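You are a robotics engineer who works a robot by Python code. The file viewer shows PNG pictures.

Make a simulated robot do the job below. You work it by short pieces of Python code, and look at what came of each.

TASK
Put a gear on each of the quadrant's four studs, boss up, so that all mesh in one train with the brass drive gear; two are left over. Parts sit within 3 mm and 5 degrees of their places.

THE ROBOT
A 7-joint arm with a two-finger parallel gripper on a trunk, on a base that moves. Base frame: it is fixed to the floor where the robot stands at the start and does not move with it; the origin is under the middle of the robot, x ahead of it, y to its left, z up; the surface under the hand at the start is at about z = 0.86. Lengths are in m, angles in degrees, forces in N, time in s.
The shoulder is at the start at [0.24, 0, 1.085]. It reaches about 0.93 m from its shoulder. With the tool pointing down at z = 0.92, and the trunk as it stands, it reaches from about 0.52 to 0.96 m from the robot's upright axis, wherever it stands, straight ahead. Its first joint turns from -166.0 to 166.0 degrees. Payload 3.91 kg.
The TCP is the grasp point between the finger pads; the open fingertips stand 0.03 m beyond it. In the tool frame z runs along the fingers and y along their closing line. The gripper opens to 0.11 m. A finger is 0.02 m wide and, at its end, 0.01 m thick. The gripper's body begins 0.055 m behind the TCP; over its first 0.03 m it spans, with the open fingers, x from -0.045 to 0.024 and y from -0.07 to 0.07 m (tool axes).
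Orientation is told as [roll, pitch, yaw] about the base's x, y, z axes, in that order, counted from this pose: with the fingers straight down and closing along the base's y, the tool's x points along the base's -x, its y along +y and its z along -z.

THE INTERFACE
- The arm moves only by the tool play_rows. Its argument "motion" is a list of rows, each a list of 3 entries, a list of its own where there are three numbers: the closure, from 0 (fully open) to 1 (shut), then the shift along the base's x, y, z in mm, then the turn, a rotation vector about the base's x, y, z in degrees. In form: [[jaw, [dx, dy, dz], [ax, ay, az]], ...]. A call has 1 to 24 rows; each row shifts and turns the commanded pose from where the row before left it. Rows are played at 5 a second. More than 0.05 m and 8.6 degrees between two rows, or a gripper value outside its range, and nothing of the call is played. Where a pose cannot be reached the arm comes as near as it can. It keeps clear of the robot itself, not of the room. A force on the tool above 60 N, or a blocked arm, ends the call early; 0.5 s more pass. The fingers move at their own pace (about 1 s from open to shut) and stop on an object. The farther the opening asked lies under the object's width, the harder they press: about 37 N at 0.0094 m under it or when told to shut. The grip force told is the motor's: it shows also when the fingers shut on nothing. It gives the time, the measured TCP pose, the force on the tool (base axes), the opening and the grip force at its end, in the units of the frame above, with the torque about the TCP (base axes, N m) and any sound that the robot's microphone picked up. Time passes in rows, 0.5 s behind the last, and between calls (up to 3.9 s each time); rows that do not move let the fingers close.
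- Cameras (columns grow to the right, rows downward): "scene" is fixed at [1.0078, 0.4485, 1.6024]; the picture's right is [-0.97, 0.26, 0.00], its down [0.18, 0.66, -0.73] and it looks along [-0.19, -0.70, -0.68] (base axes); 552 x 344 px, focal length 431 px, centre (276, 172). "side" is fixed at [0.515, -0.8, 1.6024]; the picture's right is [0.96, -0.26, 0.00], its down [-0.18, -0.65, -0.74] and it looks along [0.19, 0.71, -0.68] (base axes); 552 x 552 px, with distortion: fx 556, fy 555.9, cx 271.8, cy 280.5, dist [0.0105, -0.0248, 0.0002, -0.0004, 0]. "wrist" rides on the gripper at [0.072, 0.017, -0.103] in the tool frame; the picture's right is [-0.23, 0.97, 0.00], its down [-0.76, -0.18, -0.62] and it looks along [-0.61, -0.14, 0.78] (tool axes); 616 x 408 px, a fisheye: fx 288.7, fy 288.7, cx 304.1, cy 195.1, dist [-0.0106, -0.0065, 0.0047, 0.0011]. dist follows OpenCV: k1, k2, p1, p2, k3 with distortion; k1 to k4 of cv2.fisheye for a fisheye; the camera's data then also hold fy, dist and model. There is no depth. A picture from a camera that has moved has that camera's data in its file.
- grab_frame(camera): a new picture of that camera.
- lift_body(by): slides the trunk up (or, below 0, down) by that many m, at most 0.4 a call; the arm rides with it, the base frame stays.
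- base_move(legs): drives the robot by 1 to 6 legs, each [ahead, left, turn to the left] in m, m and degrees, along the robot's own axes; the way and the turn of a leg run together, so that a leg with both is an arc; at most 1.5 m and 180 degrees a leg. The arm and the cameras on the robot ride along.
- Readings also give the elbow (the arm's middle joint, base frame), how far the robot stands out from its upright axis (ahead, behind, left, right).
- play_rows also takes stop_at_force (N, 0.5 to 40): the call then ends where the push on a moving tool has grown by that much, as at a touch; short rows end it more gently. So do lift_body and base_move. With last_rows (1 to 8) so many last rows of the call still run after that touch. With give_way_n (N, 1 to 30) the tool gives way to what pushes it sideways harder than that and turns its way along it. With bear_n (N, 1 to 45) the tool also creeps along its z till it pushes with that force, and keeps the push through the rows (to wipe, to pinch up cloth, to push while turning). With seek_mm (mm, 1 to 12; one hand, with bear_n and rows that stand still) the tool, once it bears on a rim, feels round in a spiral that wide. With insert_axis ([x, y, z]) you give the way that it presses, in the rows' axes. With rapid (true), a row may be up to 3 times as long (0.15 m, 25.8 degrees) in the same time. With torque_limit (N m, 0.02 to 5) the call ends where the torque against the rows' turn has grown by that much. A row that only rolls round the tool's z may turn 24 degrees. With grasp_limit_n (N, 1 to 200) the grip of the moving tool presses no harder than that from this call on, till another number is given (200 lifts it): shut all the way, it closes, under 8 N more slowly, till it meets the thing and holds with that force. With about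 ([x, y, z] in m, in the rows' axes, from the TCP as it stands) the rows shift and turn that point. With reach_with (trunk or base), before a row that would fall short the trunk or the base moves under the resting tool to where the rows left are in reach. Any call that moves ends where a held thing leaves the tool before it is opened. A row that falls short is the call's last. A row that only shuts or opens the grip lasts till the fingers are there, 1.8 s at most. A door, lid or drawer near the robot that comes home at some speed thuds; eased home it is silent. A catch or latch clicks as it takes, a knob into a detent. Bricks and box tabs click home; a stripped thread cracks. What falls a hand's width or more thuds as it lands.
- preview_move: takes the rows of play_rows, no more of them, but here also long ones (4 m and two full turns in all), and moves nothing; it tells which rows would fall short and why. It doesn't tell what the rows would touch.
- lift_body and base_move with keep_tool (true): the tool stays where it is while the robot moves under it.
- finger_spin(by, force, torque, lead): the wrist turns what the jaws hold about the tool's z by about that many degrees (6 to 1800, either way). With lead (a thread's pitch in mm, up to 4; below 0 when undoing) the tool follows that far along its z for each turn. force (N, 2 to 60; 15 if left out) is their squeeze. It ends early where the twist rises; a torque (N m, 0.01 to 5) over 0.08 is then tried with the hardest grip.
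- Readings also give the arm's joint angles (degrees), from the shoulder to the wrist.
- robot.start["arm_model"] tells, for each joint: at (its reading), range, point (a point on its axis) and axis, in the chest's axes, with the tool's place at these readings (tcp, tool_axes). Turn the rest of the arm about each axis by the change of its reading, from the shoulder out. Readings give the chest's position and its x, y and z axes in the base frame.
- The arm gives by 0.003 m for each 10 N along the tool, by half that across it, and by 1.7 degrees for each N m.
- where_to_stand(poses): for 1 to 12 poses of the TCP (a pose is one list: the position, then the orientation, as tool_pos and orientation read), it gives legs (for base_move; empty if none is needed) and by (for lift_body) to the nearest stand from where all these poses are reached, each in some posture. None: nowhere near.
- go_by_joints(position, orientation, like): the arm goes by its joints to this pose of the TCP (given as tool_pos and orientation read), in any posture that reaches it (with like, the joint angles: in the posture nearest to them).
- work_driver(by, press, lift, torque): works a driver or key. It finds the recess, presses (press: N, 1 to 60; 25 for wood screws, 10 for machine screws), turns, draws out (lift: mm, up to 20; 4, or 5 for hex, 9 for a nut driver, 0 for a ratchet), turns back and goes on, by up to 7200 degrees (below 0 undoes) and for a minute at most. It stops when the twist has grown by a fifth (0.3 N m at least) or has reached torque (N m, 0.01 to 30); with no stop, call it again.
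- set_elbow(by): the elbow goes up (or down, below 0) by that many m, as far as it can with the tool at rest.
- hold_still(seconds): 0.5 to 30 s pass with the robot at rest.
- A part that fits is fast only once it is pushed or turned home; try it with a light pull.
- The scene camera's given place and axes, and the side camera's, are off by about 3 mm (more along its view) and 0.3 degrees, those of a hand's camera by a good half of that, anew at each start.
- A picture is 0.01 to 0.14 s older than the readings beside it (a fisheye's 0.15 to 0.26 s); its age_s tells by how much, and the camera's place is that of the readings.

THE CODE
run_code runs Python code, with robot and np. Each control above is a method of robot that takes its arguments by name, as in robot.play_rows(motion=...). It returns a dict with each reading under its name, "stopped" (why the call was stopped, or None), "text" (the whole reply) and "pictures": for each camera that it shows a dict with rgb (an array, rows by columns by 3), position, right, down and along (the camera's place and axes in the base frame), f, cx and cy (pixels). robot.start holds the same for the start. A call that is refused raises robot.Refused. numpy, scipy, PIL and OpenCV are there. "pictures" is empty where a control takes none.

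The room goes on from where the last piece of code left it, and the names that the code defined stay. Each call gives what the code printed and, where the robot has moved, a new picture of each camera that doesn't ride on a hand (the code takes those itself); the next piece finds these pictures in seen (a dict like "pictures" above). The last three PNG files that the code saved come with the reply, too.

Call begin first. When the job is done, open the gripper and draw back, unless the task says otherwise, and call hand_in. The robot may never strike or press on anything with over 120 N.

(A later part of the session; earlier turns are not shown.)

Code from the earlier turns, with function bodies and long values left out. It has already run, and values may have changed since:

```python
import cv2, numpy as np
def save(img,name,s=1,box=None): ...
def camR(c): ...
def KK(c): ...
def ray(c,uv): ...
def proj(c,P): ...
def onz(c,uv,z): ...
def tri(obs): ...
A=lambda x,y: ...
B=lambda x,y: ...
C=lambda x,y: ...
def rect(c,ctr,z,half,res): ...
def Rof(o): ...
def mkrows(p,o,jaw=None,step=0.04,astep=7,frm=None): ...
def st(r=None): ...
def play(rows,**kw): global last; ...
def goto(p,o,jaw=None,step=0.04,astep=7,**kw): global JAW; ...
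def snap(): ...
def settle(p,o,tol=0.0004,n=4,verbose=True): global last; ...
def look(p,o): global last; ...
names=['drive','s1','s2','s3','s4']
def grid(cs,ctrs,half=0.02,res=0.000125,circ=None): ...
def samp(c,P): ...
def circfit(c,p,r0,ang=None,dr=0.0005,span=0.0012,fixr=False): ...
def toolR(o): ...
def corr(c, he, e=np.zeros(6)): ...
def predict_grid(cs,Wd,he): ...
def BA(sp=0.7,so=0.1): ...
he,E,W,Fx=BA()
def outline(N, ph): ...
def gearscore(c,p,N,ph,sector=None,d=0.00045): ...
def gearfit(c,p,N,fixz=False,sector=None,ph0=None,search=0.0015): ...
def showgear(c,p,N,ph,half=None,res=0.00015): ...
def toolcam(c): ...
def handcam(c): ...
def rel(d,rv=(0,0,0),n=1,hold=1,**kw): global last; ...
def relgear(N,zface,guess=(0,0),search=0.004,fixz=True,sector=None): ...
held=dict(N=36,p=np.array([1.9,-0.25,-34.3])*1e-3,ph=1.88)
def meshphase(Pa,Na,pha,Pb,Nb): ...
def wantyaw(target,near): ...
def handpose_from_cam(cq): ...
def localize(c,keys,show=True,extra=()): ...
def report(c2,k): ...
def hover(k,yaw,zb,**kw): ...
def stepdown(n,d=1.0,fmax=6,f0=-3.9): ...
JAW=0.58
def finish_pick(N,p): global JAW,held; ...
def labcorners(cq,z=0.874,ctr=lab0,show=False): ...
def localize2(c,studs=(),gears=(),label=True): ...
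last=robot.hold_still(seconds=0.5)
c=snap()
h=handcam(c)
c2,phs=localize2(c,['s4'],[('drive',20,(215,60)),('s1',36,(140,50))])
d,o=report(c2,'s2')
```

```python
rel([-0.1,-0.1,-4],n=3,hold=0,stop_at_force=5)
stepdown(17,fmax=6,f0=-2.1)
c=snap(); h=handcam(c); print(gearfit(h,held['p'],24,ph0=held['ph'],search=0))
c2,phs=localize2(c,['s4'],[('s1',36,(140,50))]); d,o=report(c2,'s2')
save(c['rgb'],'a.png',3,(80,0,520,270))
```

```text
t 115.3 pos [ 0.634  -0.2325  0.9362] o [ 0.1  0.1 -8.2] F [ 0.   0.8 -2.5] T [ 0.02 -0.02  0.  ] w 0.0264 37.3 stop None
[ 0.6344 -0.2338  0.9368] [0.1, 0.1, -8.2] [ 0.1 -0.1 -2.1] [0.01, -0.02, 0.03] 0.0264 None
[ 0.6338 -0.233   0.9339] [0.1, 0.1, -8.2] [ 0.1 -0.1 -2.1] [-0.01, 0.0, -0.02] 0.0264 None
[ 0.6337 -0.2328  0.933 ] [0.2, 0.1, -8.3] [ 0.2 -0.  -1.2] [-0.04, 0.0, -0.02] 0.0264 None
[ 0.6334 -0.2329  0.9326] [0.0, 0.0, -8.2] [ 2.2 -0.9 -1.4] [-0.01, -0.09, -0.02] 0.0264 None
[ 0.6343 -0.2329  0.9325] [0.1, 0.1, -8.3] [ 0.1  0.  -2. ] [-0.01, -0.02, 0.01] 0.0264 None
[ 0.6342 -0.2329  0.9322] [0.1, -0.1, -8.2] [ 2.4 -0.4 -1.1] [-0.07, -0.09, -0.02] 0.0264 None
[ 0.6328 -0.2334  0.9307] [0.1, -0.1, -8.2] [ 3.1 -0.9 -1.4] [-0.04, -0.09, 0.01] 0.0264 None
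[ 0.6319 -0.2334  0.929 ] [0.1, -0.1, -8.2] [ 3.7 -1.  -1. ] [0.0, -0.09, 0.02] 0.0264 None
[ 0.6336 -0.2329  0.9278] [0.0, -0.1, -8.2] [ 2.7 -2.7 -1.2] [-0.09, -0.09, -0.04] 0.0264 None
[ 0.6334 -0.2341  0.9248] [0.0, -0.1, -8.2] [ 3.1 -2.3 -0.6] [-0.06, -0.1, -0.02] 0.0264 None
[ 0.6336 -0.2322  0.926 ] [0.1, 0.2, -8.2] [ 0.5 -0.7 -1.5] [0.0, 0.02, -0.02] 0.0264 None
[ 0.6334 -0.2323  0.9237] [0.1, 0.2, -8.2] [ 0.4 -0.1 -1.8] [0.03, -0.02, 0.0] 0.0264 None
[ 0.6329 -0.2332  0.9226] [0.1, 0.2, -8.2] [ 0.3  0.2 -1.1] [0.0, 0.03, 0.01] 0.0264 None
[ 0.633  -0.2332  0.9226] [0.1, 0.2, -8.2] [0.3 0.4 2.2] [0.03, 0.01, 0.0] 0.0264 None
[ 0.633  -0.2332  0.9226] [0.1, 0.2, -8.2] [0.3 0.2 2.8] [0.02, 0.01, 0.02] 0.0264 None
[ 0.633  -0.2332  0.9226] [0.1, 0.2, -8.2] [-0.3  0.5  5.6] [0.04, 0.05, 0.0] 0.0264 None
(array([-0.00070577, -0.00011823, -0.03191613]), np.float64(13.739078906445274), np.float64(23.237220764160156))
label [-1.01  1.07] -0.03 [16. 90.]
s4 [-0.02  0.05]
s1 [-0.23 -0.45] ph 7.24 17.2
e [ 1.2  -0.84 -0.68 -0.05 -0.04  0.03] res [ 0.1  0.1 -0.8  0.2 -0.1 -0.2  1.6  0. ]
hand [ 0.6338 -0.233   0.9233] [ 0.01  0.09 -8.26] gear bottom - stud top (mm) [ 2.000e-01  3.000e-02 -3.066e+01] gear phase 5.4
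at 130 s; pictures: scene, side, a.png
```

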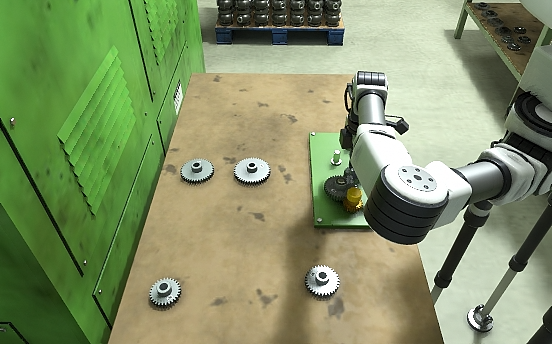

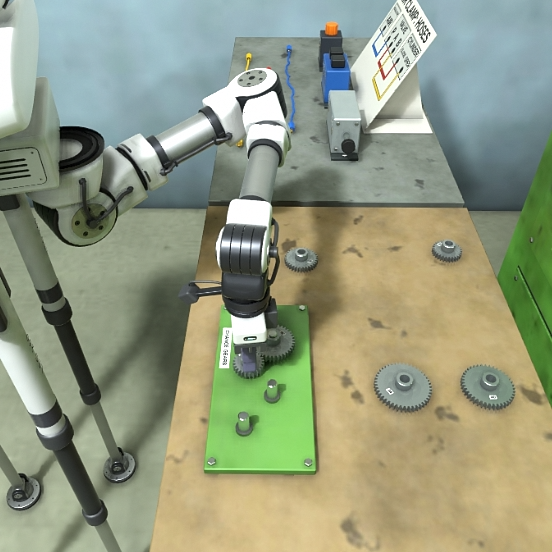

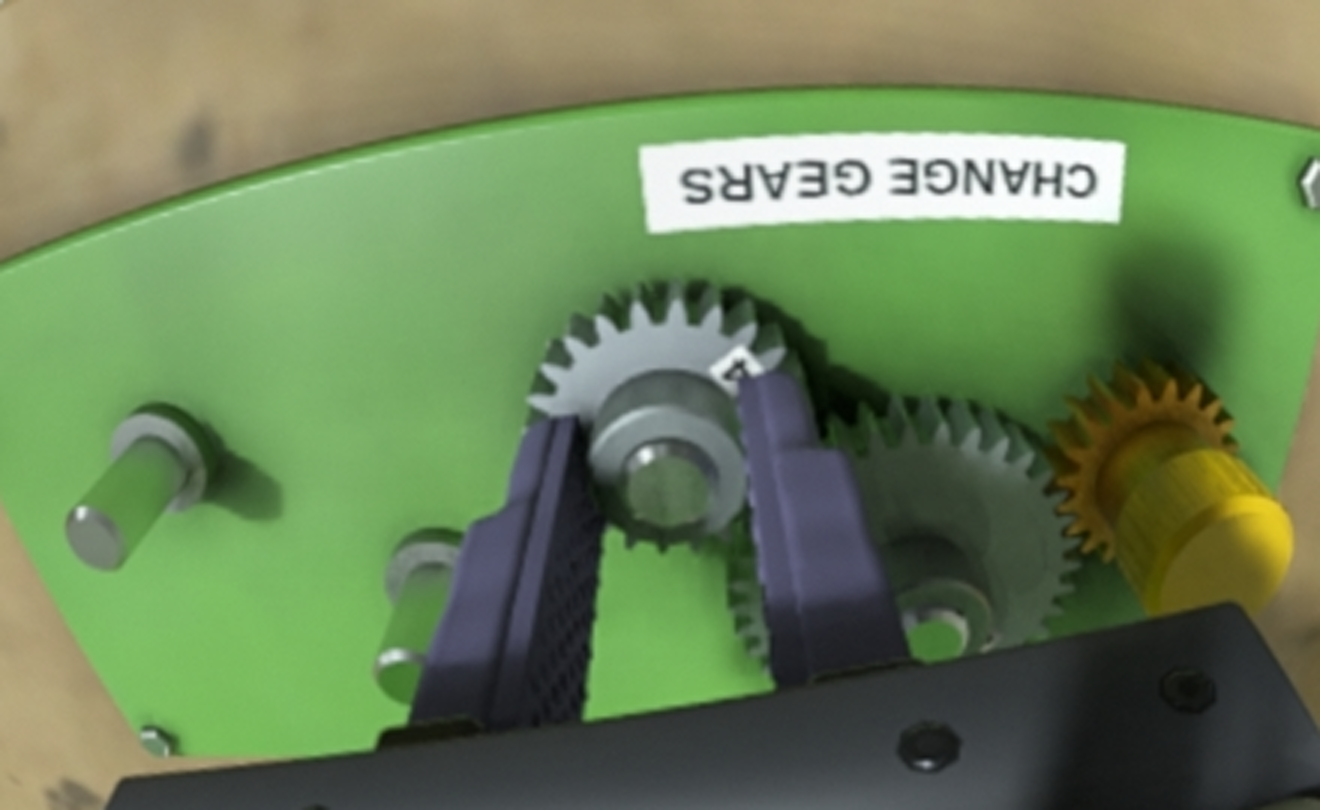

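```python
def release():
    global JAW
    rel([0,0,1.8])
    JAW=0.68; rel([0,0,0],hold=2)
    rel([0,0,30],n=6,hold=0,stop_at_force=6)
    if last['stopped']: raise Exception('stopped')
    rel([0,0,18],n=1)
    JAW=0.4
release()
c=look([0.665,-0.245,0.975],[0,0,-5])
c2,phs=localize2(c,['s3','s4'],[('s1',36,None),('s2',24,None)])
for k,N in (('s1',36),('s2',24)): print(gearfit(c2,np.r_[W[k][:2],0.891],N,search=0.00075))
ph2=phs['s2']
save(c['rgb'],'a.png',3,(80,0,520,270)); save(showgear(c2,np.r_[W['s2'][:2],0.8913],24,ph2,half=0.07,res=0.00015),'b.png')
```

```text
t 130.1 pos [ 0.633  -0.2332  0.9226] o [ 0.1  0.2 -8.2] F [-0.4  0.6  3.4] T [-0.04  0.05  0.  ] w 0.0264 37.1 stop None
t 131.5 pos [ 0.6331 -0.2332  0.9228] o [ 0.1  0.2 -8.2] F [ 0.  -0.1 -0.2] T [ 0.01  0.   -0.02] w 0.0352 0.1 stop None
t 133.1 pos [ 0.6322 -0.233   0.9526] o [ 0.1  0.2 -8.2] F [-0.5 -0.3  0.3] T [-0.02 -0.02 -0.02] w 0.0352 0.1 stop None
t 133.7 pos [ 0.633  -0.2326  0.9701] o [ 0.1  0.1 -8.2] F [ 0.6  0.  -0.4] T [-0.02  0.03  0.02] w 0.0352 0.1 stop None
t 135.1 pos [ 0.6645 -0.2448  0.9749] o [ 0.1  0.  -5.2] F [-0.2  0.7 -0.9] T [-0.02  0.01 -0.03] w 0.0663 0.1 stop None
label [3.7  4.51] 1.81 [10.7 92.3]
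s3 [0.1  0.96]
s4 [-0.12  0.83]
s1 [0.56 1.47] ph 8.02 22.1
s2 [0.21 1.43] ph 5.39 38.8
e [-0.   -1.27 -0.73 -0.04  0.01  0.05] res [ 0.3  0.3  0.3  0.1 -0.4 -0.4 -0.5 -0. ]
(array([ 0.68299546, -0.1996032 ,  0.89083784]), np.float64(8.081615298446263), np.float64(22.123655319213867))
(array([ 0.633143  , -0.23313402,  0.89077971]), np.float64(5.460097510587878), np.float64(38.834049224853516))
at 135 s; pictures: scene, side, a.png, b.png
```

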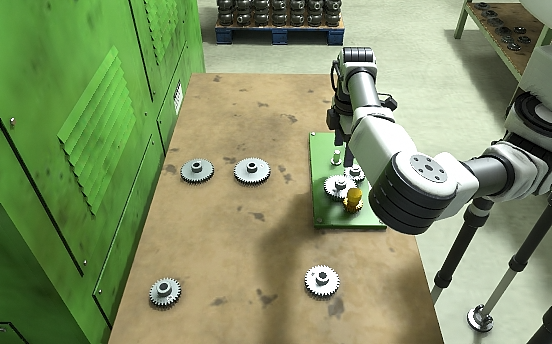

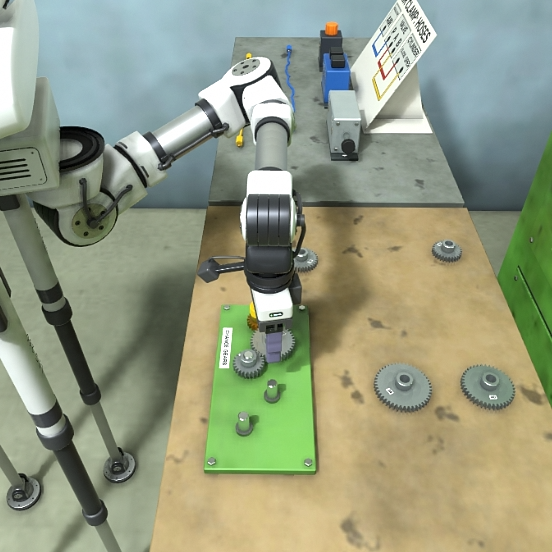

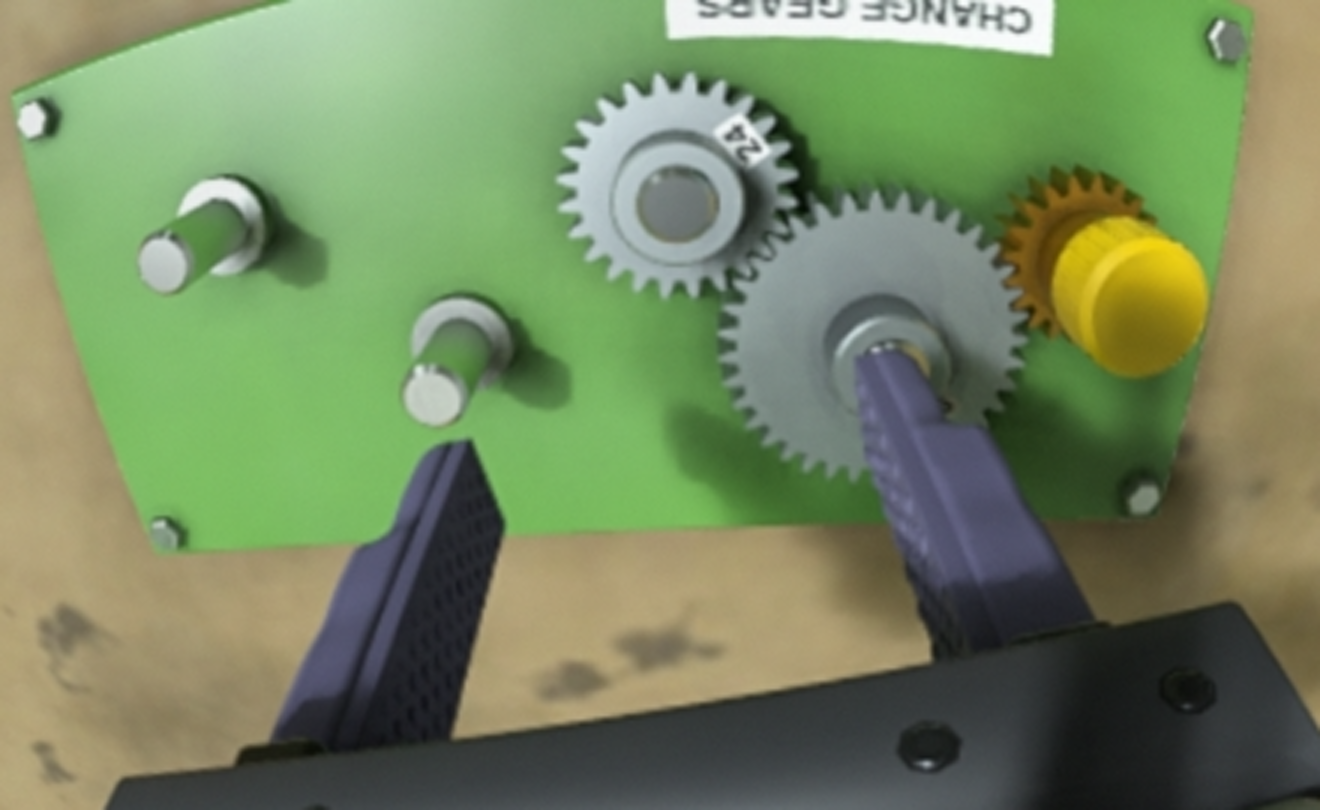

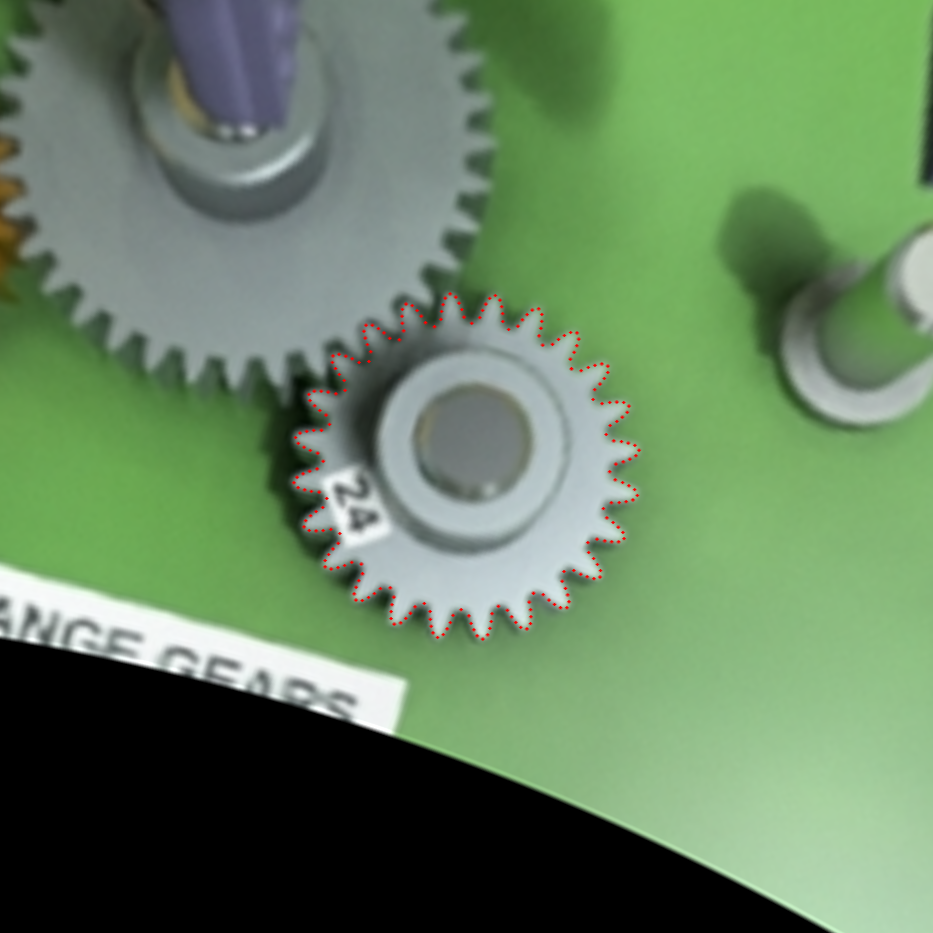

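```python
ph2=5.43
JAW=0.58
g=W['gB']
goto([0.76,-0.29,0.99],[0,0,0],step=0.03)
c=look([g[0],g[1],0.96],[0,0,0])
c,h,p,ph=relgear(44,0.8715-0.96)
rel([p[0]*1000-0.5,p[1]*1000,-30],n=4)
c,h,p,ph=relgear(44,0.8715-0.930,fixz=False,search=0.00225)
save(c['rgb'],'a.png',3,(150,30,470,270)); save(showgear(h,p,44,ph),'b.png')
```

```text
t 136.3 pos [ 0.7604 -0.2894  0.99  ] o [0.3 0.2 0.1] F [-0.5  1.2 -0.3] T [-0.02  0.   -0.01] w 0.0467 0.0 stop None
t 138.0 pos [ 0.8661 -0.3294  0.96  ] o [-0.4  0.   0.2] F [ 0.6  0.1 -0.8] T [0.   0.03 0.04] w 0.0467 0.0 stop None
rel [  0.72   1.63 -88.5 ] ph 6.27 score 26.6
t 139.3 pos [ 0.8668 -0.3281  0.9309] o [-0.4  0.   0.3] F [ 0.4 -0.3  0. ] T [0.07 0.   0.01] w 0.0467 0.1 stop None
rel [ -0.13  -1.31 -60.09] ph 6.23 score 29.5
at 139 s; pictures: scene, side, a.png, b.png
```

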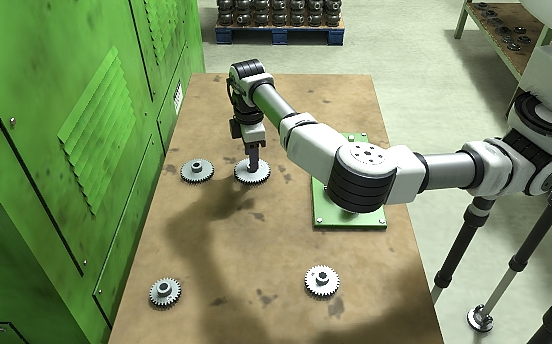

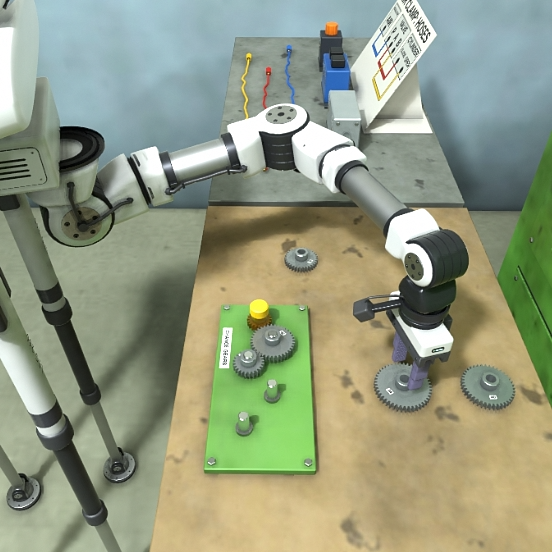

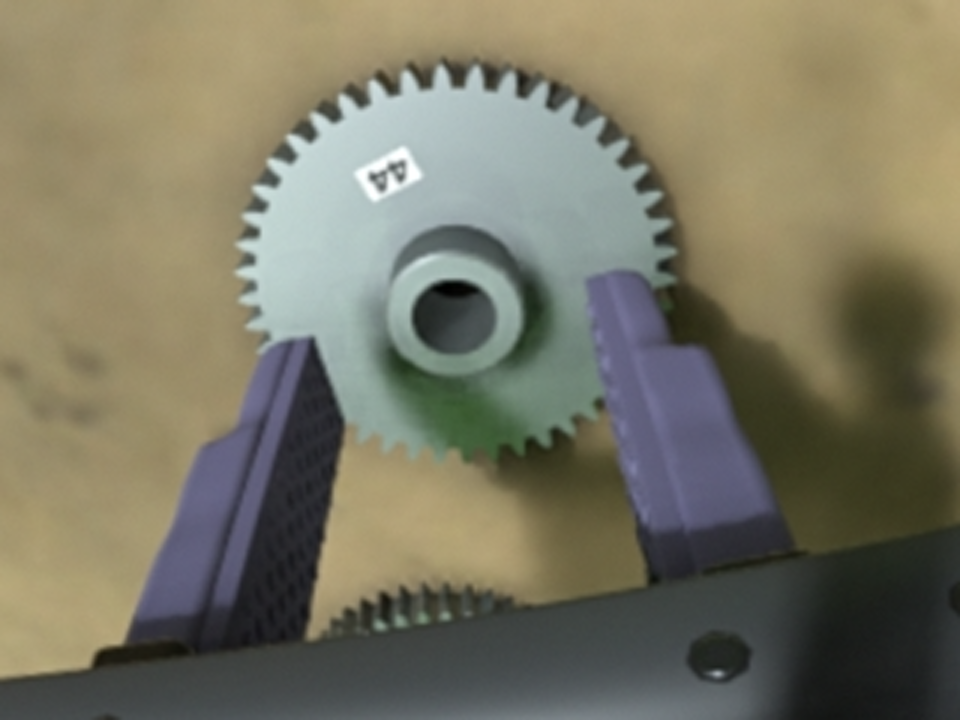

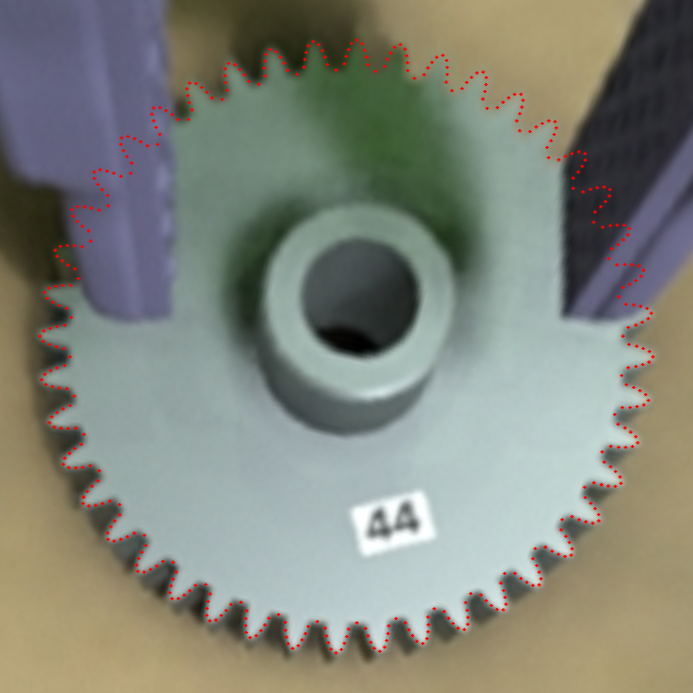

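```python
rel([0,0,0],rv=(0.3,0,-0.2),hold=0)
print(finish_pick(44,p*[1,0.8,1]))
```

```text
t 140.0 pos [ 0.8666 -0.3286  0.931 ] o [ 0.2 -0.2 -0.2] F [-0.1 -0.2 -0.2] T [0.01 0.01 0.01] w 0.0467 0.0 stop None
t 141.5 pos [ 0.8668 -0.3284  0.9067] o [-0.1 -0.1 -0.1] F [-0.1 -0.9  0.5] T [ 0.04 -0.02 -0.03] w 0.0467 0.1 stop None
t 142.0 pos [ 0.8668 -0.3285  0.9071] o [-0.1 -0.1 -0.1] F [ 0.2 -0.2 -0.6] T [-0.02 -0.03 -0.01] w 0.0467 0.0 stop None
rel [ -0.29  -0.26 -35.95] ph 6.6 score 27.9
t 142.7 pos [ 0.8673 -0.3292  0.9044] o [-0.1 -0.1  0. ] F [-0.4  0.7  0.7] T [ 0.03  0.05 -0.02] w 0.0467 0.0 stop None
rel [ -0.08   0.68 -34.26] ph 6.63 score 26.7
t 144.1 pos [ 0.8673 -0.3291  0.9044] o [ 0.  -0.1 -0.1] F [ 1.1 -1.8 -0.6] T [ 0.18 -0.07  0.03] w 0.026 37.0 stop None
t 145.3 pos [ 0.8673 -0.329   0.9239] o [ 0.   0.  -0.1] F [-0.1  0.4 -6.1] T [-0.02  0.    0.04] w 0.026 37.5 stop None
t 146.5 pos [ 0.8677 -0.3291  0.9832] o [-0.1 -0.1 -0.1] F [-0.3 -0.5 -5.7] T [-0.03  0.03  0.02] w 0.026 37.3 stop None
rel [ -0.05  -0.24 -34.  ] ph 6.64 score 25.2
bore [ -0.02  -0.2  -19.  ] 0.008139627088771795
True
at 146 s; pictures: scene, side, a.png, b.png
```

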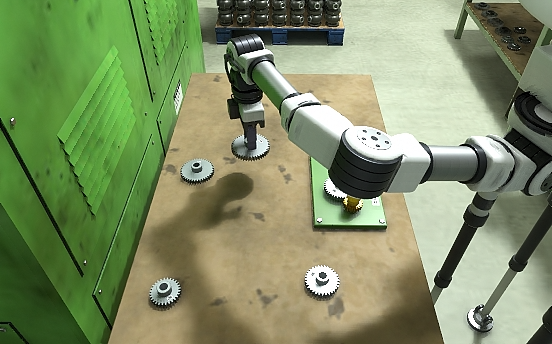

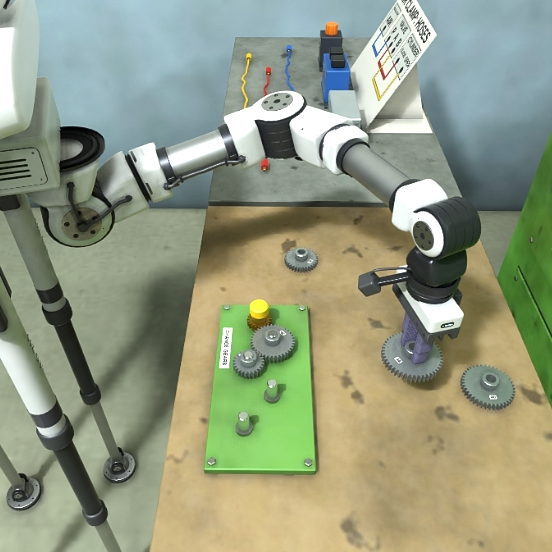

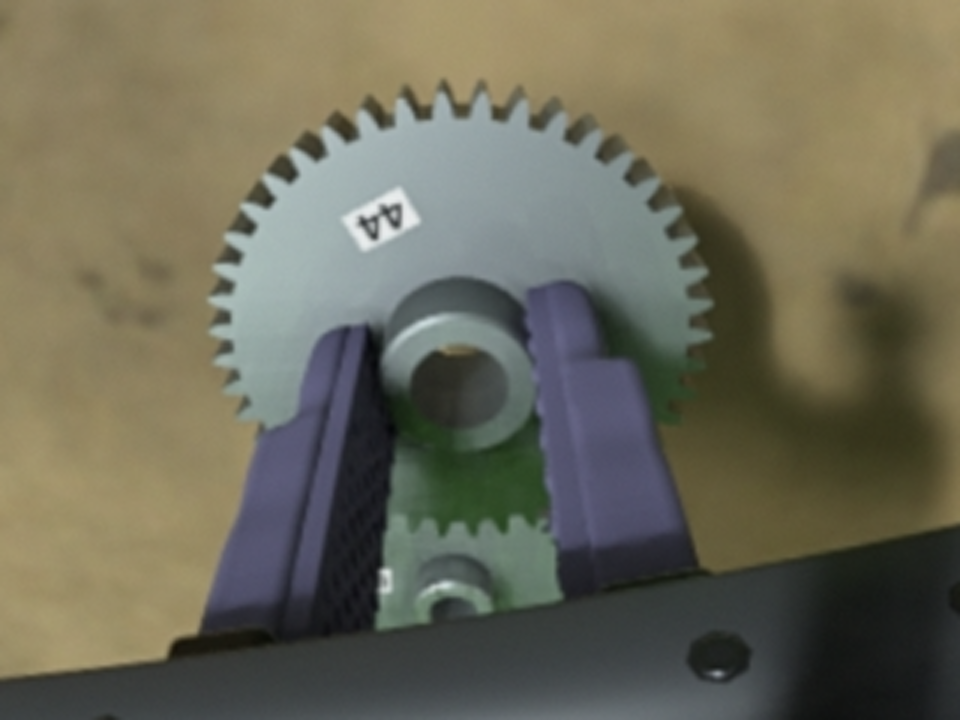

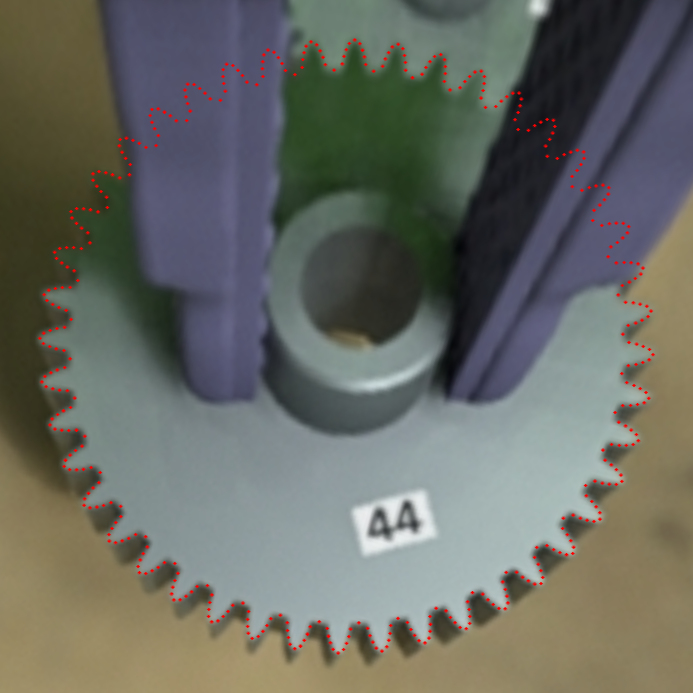

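```python
tph=meshphase(W['s2'],24,ph2,W['s3'],44); yaw=wantyaw(tph,-3); print(tph,yaw)
goto([0.75,-0.31,1.0],[0,0,yaw/2],step=0.03)
goto([0.656,-0.297,0.99],[0,0,yaw],step=0.015)
hover('s3',yaw,0.921)
print(last['joint angles'])
c=snap(); c2,phs=localize2(c,['s4'],[('s2',24,(150,90))]); d,o=report(c2,'s3')
h=handcam(c); print(gearfit(h,held['p'],44,ph0=held['ph'],search=0))
save(c['rgb'],'a.png',3,(80,0,520,270)); save(grid([c2],[W[k] for k in names],circ=[.0155]+[.0064]*4),'b.png')
```

```text
6.163345555100179 -0.4804097556563436
t 147.9 pos [ 0.7489 -0.3112  1.0025] o [-0.1 -0.1  0. ] F [ 0.6 -0.2 -5.7] T [0.01 0.01 0.  ] w 0.026 37.2 stop None
t 149.6 pos [ 0.6557 -0.2952  0.9878] o [-0.1 -0.1 -0.6] F [ 0.7  0.3 -5.2] T [ 0.   -0.02  0.04] w 0.026 36.9 stop None
t 150.6 pos [ 0.6559 -0.2986  0.9688] o [-0.1  0.  -0.6] F [-0.2 -0.8 -6.1] T [0.01 0.02 0.  ] w 0.026 37.5 stop None
[-14.3, 107.2, 84.0, 124.7, 72.6, 85.1, 70.2]
label [-0.1   1.86] 1.57 [15.2 85.8]
s4 [-0.96  0.21]
s2 [-0.96  0.13] ph 5.63 28.1
e [ 0.88 -0.15  0.14 -0.   -0.02  0.01] res [ 0.   0.2 -0.   0.1]
hand [ 0.6555 -0.2978  0.9687] [-0.13 -0.22 -0.58] gear bottom - stud top (mm) [ 0.37 -0.74 13.17] gear phase 6.07
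(array([-9.07805094e-05, -1.92233773e-04, -3.39364299e-02]), np.float64(6.661834067552492), np.float64(29.131488800048828))
at 151 s; pictures: scene, side, a.png, b.png
```

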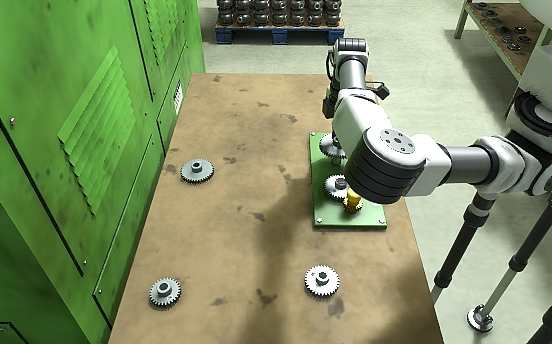

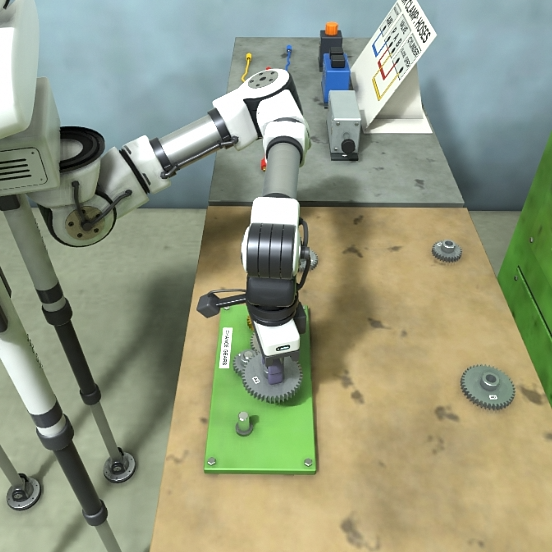

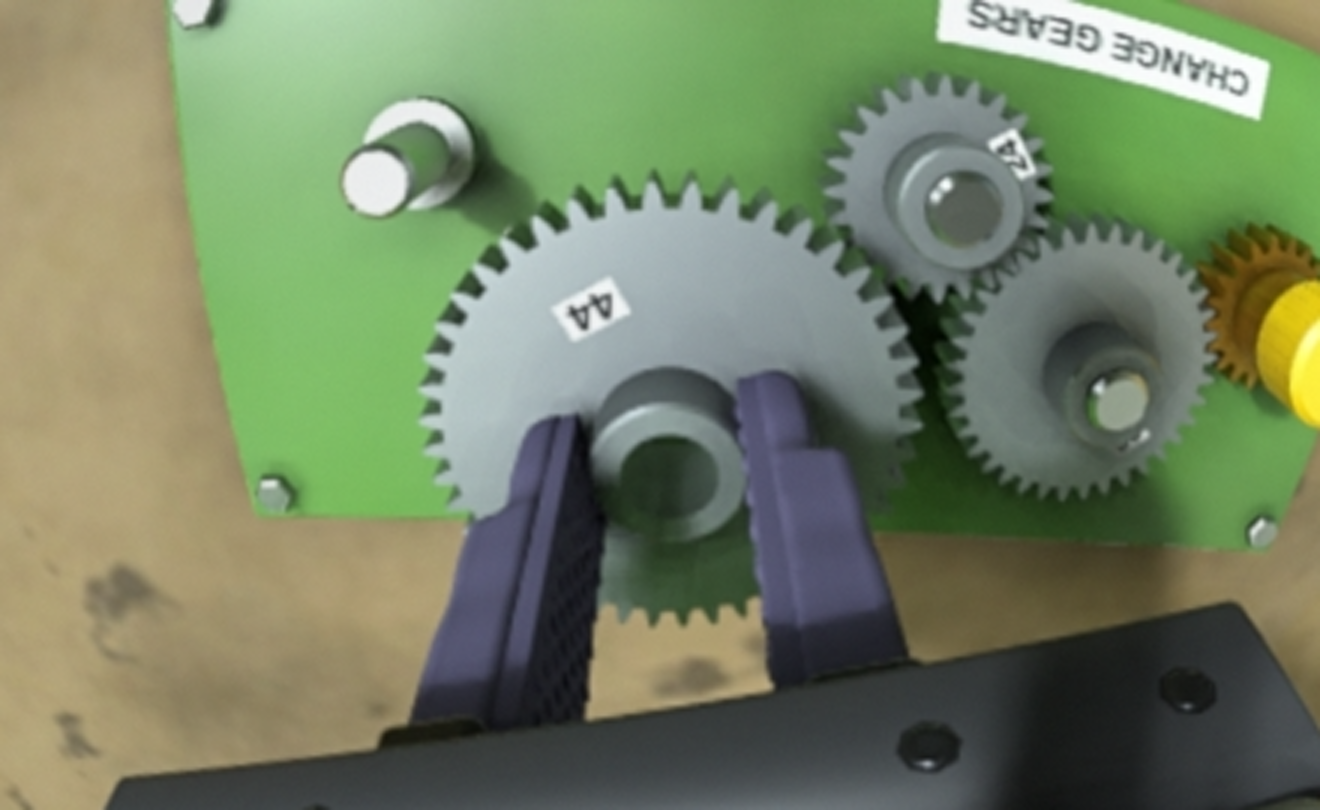

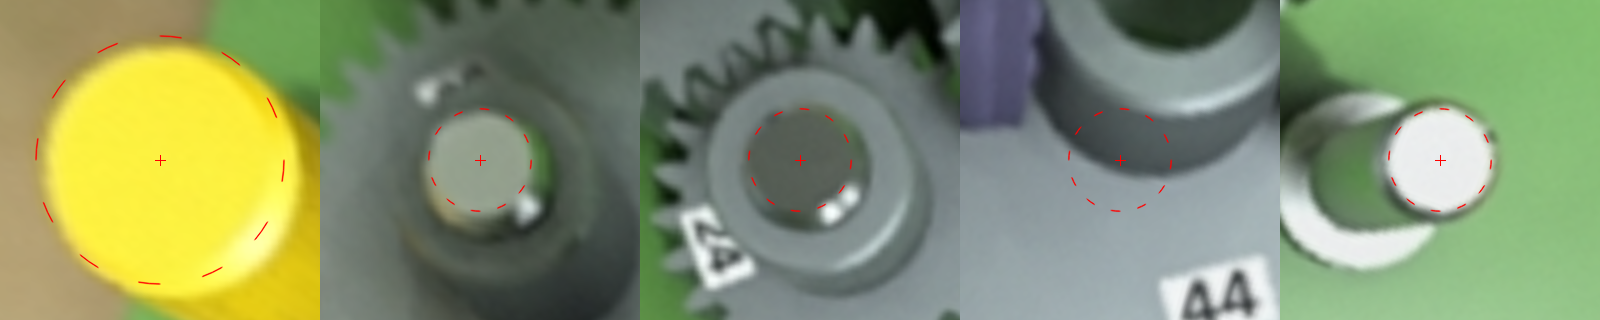

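```python
rel([-0.3,0.6,-10],n=5,hold=2)
c=snap(); c2,phs=localize2(c,['s4','s1'],[('s2',24,(150,90))],label=False); d,o=report(c2,'s3')
if np.hypot(d[0],d[1])<0.0009:
    rel([-d[0]*500,-d[1]*500,-1.5],n=1,hold=0,stop_at_force=5)
    rel([0,0,-15],n=12,hold=0,stop_at_force=5)
    last=robot.hold_still(seconds=0.5); print(last['mean force'])
    c=snap(); h=handcam(c); print(gearfit(h,held['p'],44,ph0=held['ph'],search=0))
    c2,phs=localize2(c,['s4','s1'],[('s2',24,(150,90))],label=False); d,o=report(c2,'s3')
save(c['rgb'],'a.png',3,(80,0,520,270))
```

```text
t 152.1 pos [ 0.6549 -0.2969  0.9587] o [-0.1  0.  -0.6] F [-0.3 -0.1 -6.7] T [-0.01  0.    0.03] w 0.026 37.1 stop None
s4 [-0.31  0.43]
s1 [-0.11  0.39]
s2 [0.   0.67] ph 5.52 29.3
e [ 0.2  -0.44 -0.12 -0.01 -0.01  0.05] res [ 0.2  0.3  0.4  0.2 -0.7 -0.4]
hand [ 0.6544 -0.2973  0.9584] [-0.05 -0.12 -0.63] gear bottom - stud top (mm) [-0.79 -0.22  2.87] gear phase 6.02
t 152.8 pos [ 0.6556 -0.2973  0.958 ] o [-0.1 -0.1 -0.6] F [-0.2  0.8 -6.9] T [-0.02  0.   -0.01] w 0.026 37.0 stop None
t 155.5 pos [ 0.6566 -0.297   0.9418] o [ 0.2  0.3 -0.6] F [-0.8  0.5 -6.3] T [ 0.03  0.03 -0.02] w 0.026 36.5 stop None
[-0.22, 0.14, -5.97]
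(array([-0.00013132, -0.00019544, -0.03388421]), np.float64(6.662681901752842), np.float64(29.879331588745117))
s4 [-0.33 -0.44]
s1 [-0.29 -0.34]
s2 [-0.14 -0.18] ph 5.49 27.5
e [ 0.28  0.3  -0.15  0.01 -0.02  0.01] res [ 0.3  0.1  0.3  0.3 -0.4 -0.4]
hand [ 0.656  -0.2976  0.9422] [ 0.14  0.27 -0.61] gear bottom - stud top (mm) [  0.48  -0.36 -13.31] gear phase 6.04
at 156 s; pictures: scene, side, a.png
```

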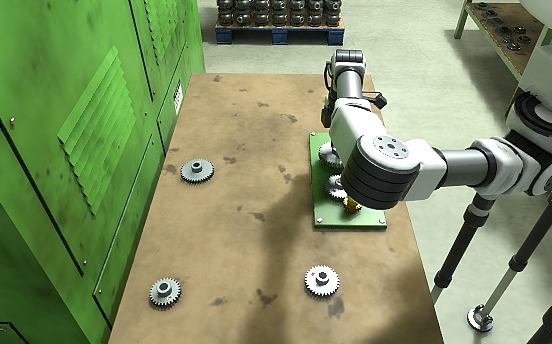

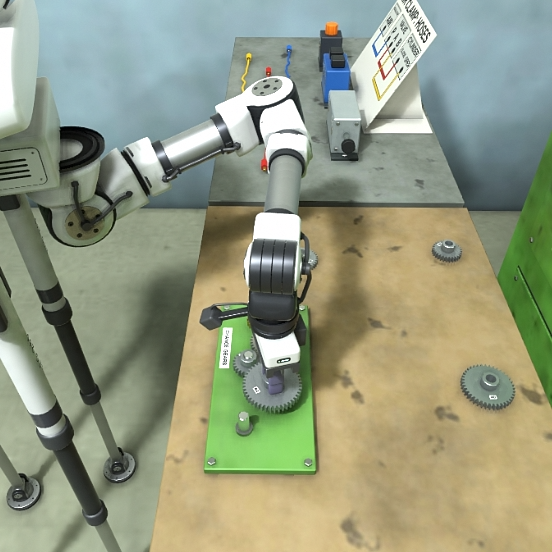

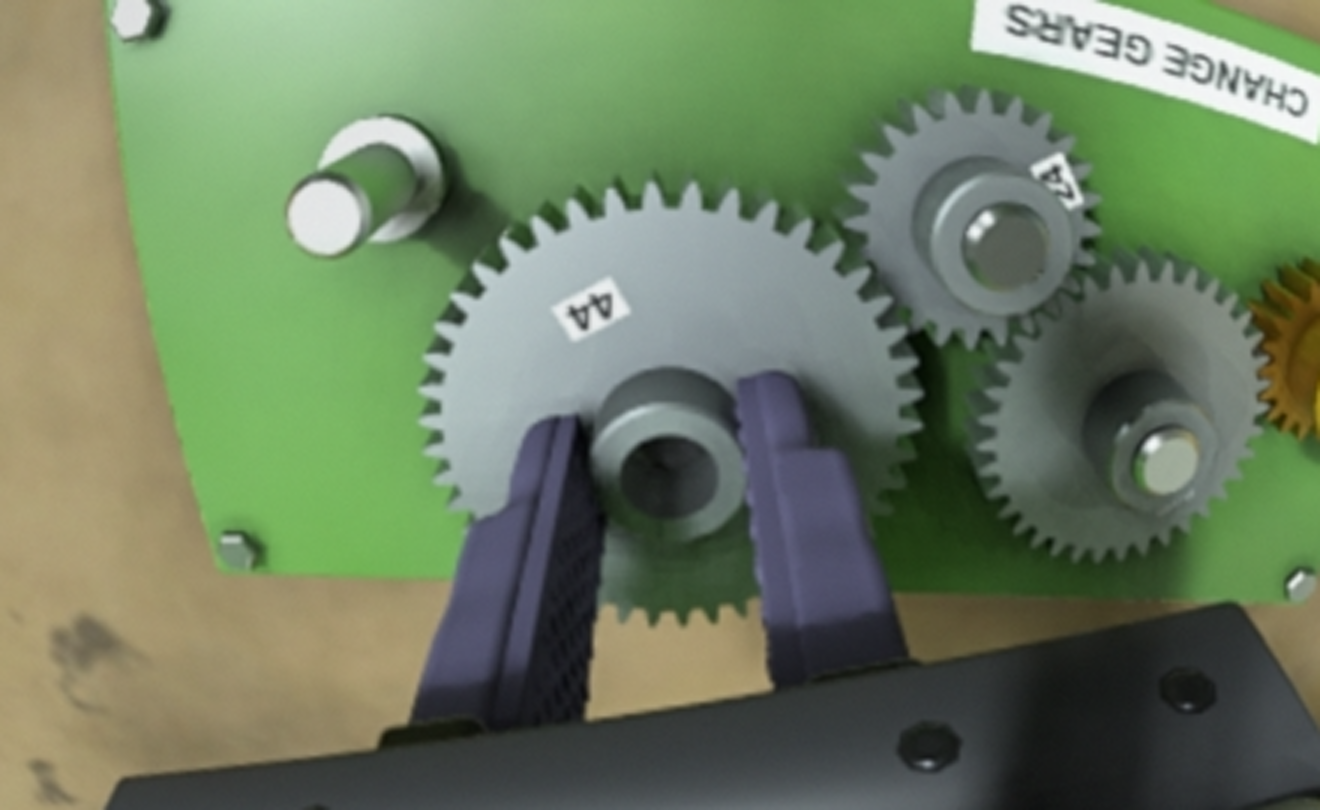

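```python
rel([-0.15,0.15,-3],n=3,hold=0,stop_at_force=5)
stepdown(19,fmax=9,f0=-6.0)
c=snap(); h=handcam(c); print(gearfit(h,held['p'],44,ph0=held['ph'],search=0))
c2,phs=localize2(c,['s4','s1'],[('s2',24,(150,90))],label=False); d,o=report(c2,'s3')
save(c['rgb'],'a.png',3,(80,0,520,270))
```

```text
t 157.1 pos [ 0.6566 -0.2969  0.9393] o [ 0.3  0.3 -0.7] F [-0.6  0.8 -5.6] T [0.04 0.01 0.03] w 0.026 37.2 stop None
[ 0.6566 -0.2978  0.9389] [0.2, 0.4, -0.7] [-0.2  0.6 -6.1] [0.02, 0.05, 0.01] 0.026 None
[ 0.6561 -0.2965  0.9365] [0.2, 0.4, -0.7] [-0.   0.2 -5.7] [0.02, -0.02, -0.01] 0.026 None
[ 0.6555 -0.2974  0.9367] [0.2, 0.4, -0.7] [-0.5  0.  -5.6] [-0.01, 0.02, -0.03] 0.026 None
[ 0.6552 -0.2977  0.9363] [0.2, 0.4, -0.7] [ 0.5  0.4 -6.1] [-0.01, 0.0, -0.02] 0.026 None
[ 0.6555 -0.2978  0.9317] [0.2, 0.4, -0.7] [ 0.   0.2 -5.9] [-0.03, 0.03, -0.01] 0.026 None
[ 0.6551 -0.2973  0.9337] [0.2, 0.4, -0.7] [-0.3  0.6 -5.5] [-0.02, 0.03, 0.03] 0.026 None
[ 0.6562 -0.2975  0.9325] [0.2, 0.4, -0.7] [-0.3  0.7 -6. ] [0.06, 0.04, -0.02] 0.026 None
[ 0.6557 -0.298   0.9316] [0.2, 0.4, -0.7] [-0.2  0.7 -5.4] [0.02, -0.01, 0.0] 0.026 None
[ 0.6566 -0.2972  0.9303] [0.2, 0.4, -0.7] [-0.6  0.1 -5.5] [0.03, 0.01, 0.04] 0.026 None
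[ 0.6562 -0.2979  0.9298] [0.2, 0.4, -0.7] [-0.9  0.4 -5.8] [-0.01, 0.05, 0.03] 0.026 None
[ 0.6557 -0.2984  0.929 ] [0.2, 0.4, -0.7] [-0.7  0.3 -5.9] [0.03, 0.01, 0.01] 0.026 None
[ 0.6559 -0.2971  0.9282] [0.1, 0.4, -0.8] [-1.2  0.1 -5.3] [0.0, 0.02, -0.01] 0.026 None
[ 0.6561 -0.2968  0.9259] [0.1, 0.3, -0.6] [-0.9  0.5 -5.8] [0.03, 0.06, 0.0] 0.026 None
[ 0.6557 -0.2983  0.9258] [0.1, 0.3, -0.6] [-1.   0.1 -5.9] [0.03, 0.0, 0.02] 0.026 None
[ 0.657  -0.2966  0.9239] [0.1, 0.3, -0.6] [-0.7  0.4 -4.9] [-0.01, 0.05, 0.0] 0.026 None
[ 0.6569 -0.2967  0.9239] [0.2, 0.1, -0.6] [-0.4  2.4 -0.8] [-0.01, -0.04, 0.0] 0.026 None
[ 0.6568 -0.2966  0.9238] [0.1, 0.0, -0.6] [-0.5  0.8  2.7] [-0.01, -0.08, 0.03] 0.026 None
[ 0.6567 -0.2966  0.9238] [0.0, 0.0, -0.6] [-0.8  1.2  7.1] [-0.03, -0.08, -0.03] 0.026 None
(array([-0.00014273, -0.00019986, -0.03384379]), np.float64(6.677850186510254), np.float64(30.894676208496094))
s4 [-0.02 -1.13]
s1 [ 0.23 -0.66]
s2 [ 0.18 -0.51] ph 5.46 27.6
e [ 0.04  0.78 -0.47  0.02 -0.02  0.01] res [ 0.4 -0.   0.5  0.2 -0.6 -0.2]
hand [ 0.6558 -0.2975  0.9248] [ 0.06  0.02 -0.59] gear bottom - stud top (mm) [  0.49  -0.27 -30.7 ] gear phase 6.05
at 173 s; pictures: scene, side, a.png
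```

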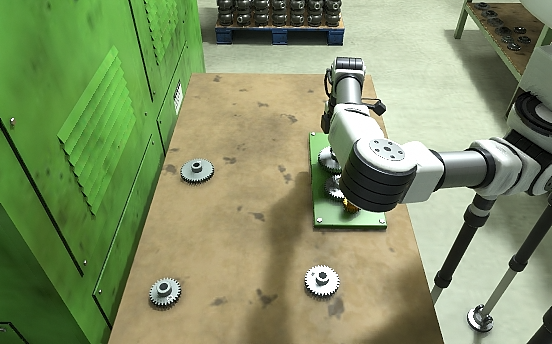

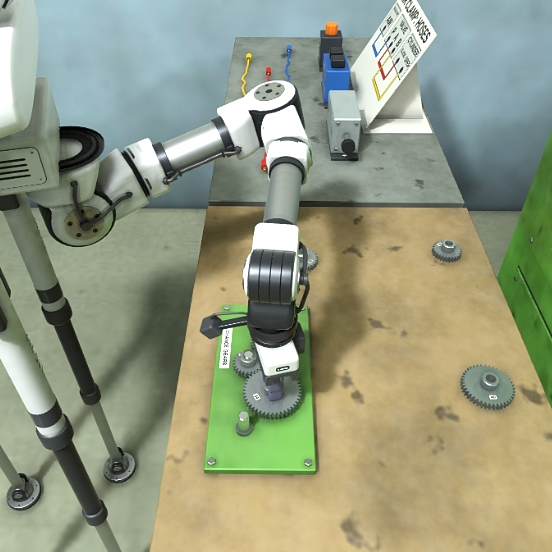

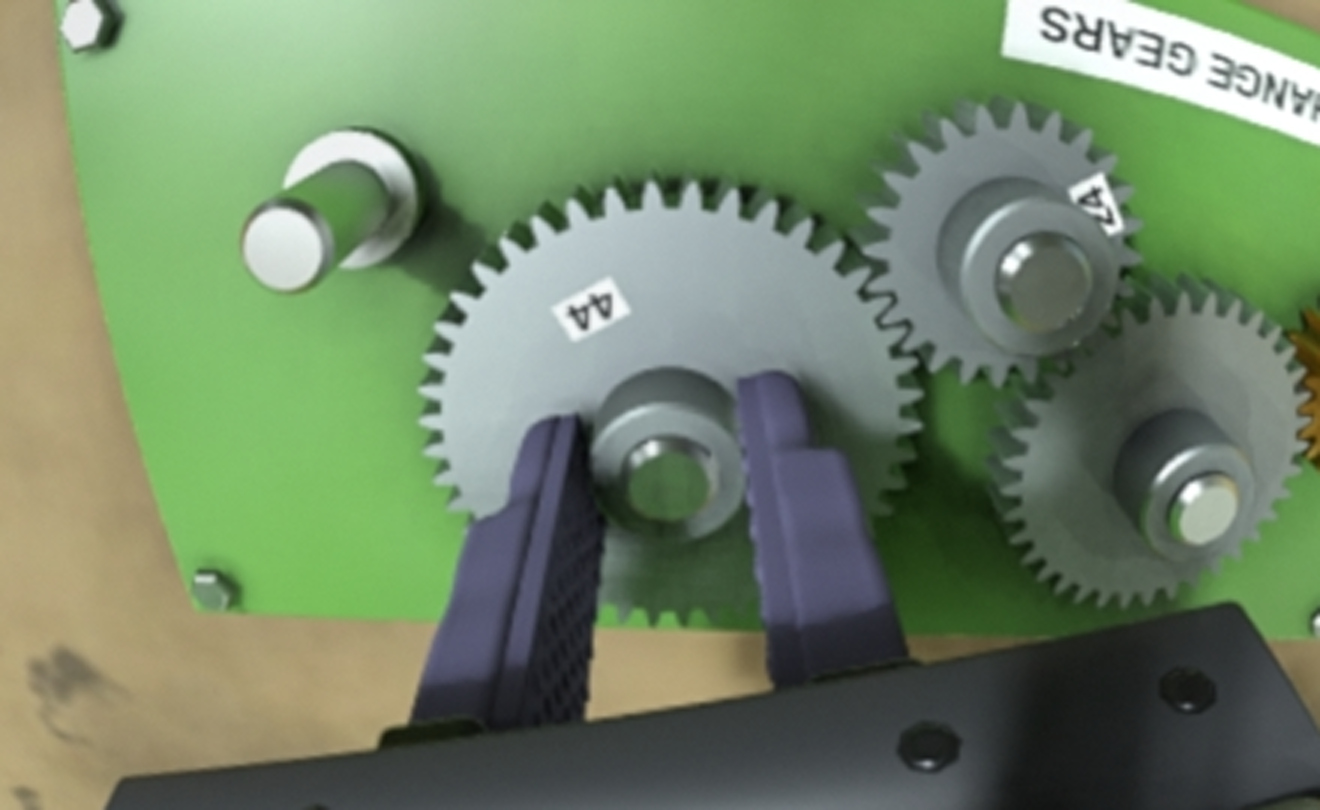

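```python
release()
c=look([0.675,-0.305,0.975],[0,0,0])
c2,phs=localize2(c,['s4'],[('s3',44,None),('s2',24,None)],label=False)
for k,N in (('s1',36),('s2',24),('s3',44)): print(gearfit(c2,np.r_[W[k][:2],0.891],N,search=0.00075))
ph3=phs['s3']
save(c['rgb'],'a.png',3,(80,0,520,270))
g=W['gD']
print(robot.preview_move(motion=mkrows([g[0],g[1],0.96],[0,0,0],step=0.05)+[[JAW,[0,0,-57],[0,0,0]],[JAW,[5,0,0],[0,0,0]],[JAW,[-5,0,80],[0,0,0]]])['text'])
```

```text
t 173.7 pos [ 0.6568 -0.2966  0.9238] o [ 0.1  0.1 -0.6] F [-0.9  0.6  2.6] T [-0.04 -0.07  0.03] w 0.026 37.7 stop None
t 175.3 pos [ 0.657  -0.2965  0.9239] o [ 0.3  0.2 -0.7] F [ 0.4 -0.1 -0.4] T [0.02 0.01 0.  ] w 0.0351 0.1 stop None
t 176.9 pos [ 0.6566 -0.2978  0.952 ] o [ 0.3  0.2 -0.7] F [ 0.3  0.2 -0.4] T [-0.03 -0.02  0.03] w 0.0351 0.0 stop None
t 177.4 pos [ 0.6544 -0.2973  0.9719] o [ 0.3  0.2 -0.7] F [ 0.  -0.4 -1. ] T [0.02 0.02 0.03] w 0.0351 0.0 stop None
t 178.7 pos [ 0.6753 -0.3064  0.9736] o [ 0.1 -0.3 -0.2] F [ 0.3 -0.9  0.4] T [0.05 0.01 0.02] w 0.0656 0.0 stop None
s4 [-0.23 -1.13]
s3 [ 0.01 -1.03] ph 6.06 36.9
s2 [-0.21 -0.75] ph 5.51 27.0
e [ 0.19  0.89 -0.45  0.02 -0.01 -0.02] res [ 0.2  0.1  0.2 -0.4 -0.2  0.2]
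(array([ 0.68291122, -0.19946117,  0.89033518]), np.float64(8.10406747262267), np.float64(21.997344970703125))
(array([ 0.63319404, -0.23280756,  0.88992093]), np.float64(5.43731137381508), np.float64(27.117876052856445))
(array([ 0.65557014, -0.29750895,  0.89048297]), np.float64(6.048003963608482), np.float64(37.047237396240234))
every row is in reach
at 179 s; pictures: scene, side, a.png
```

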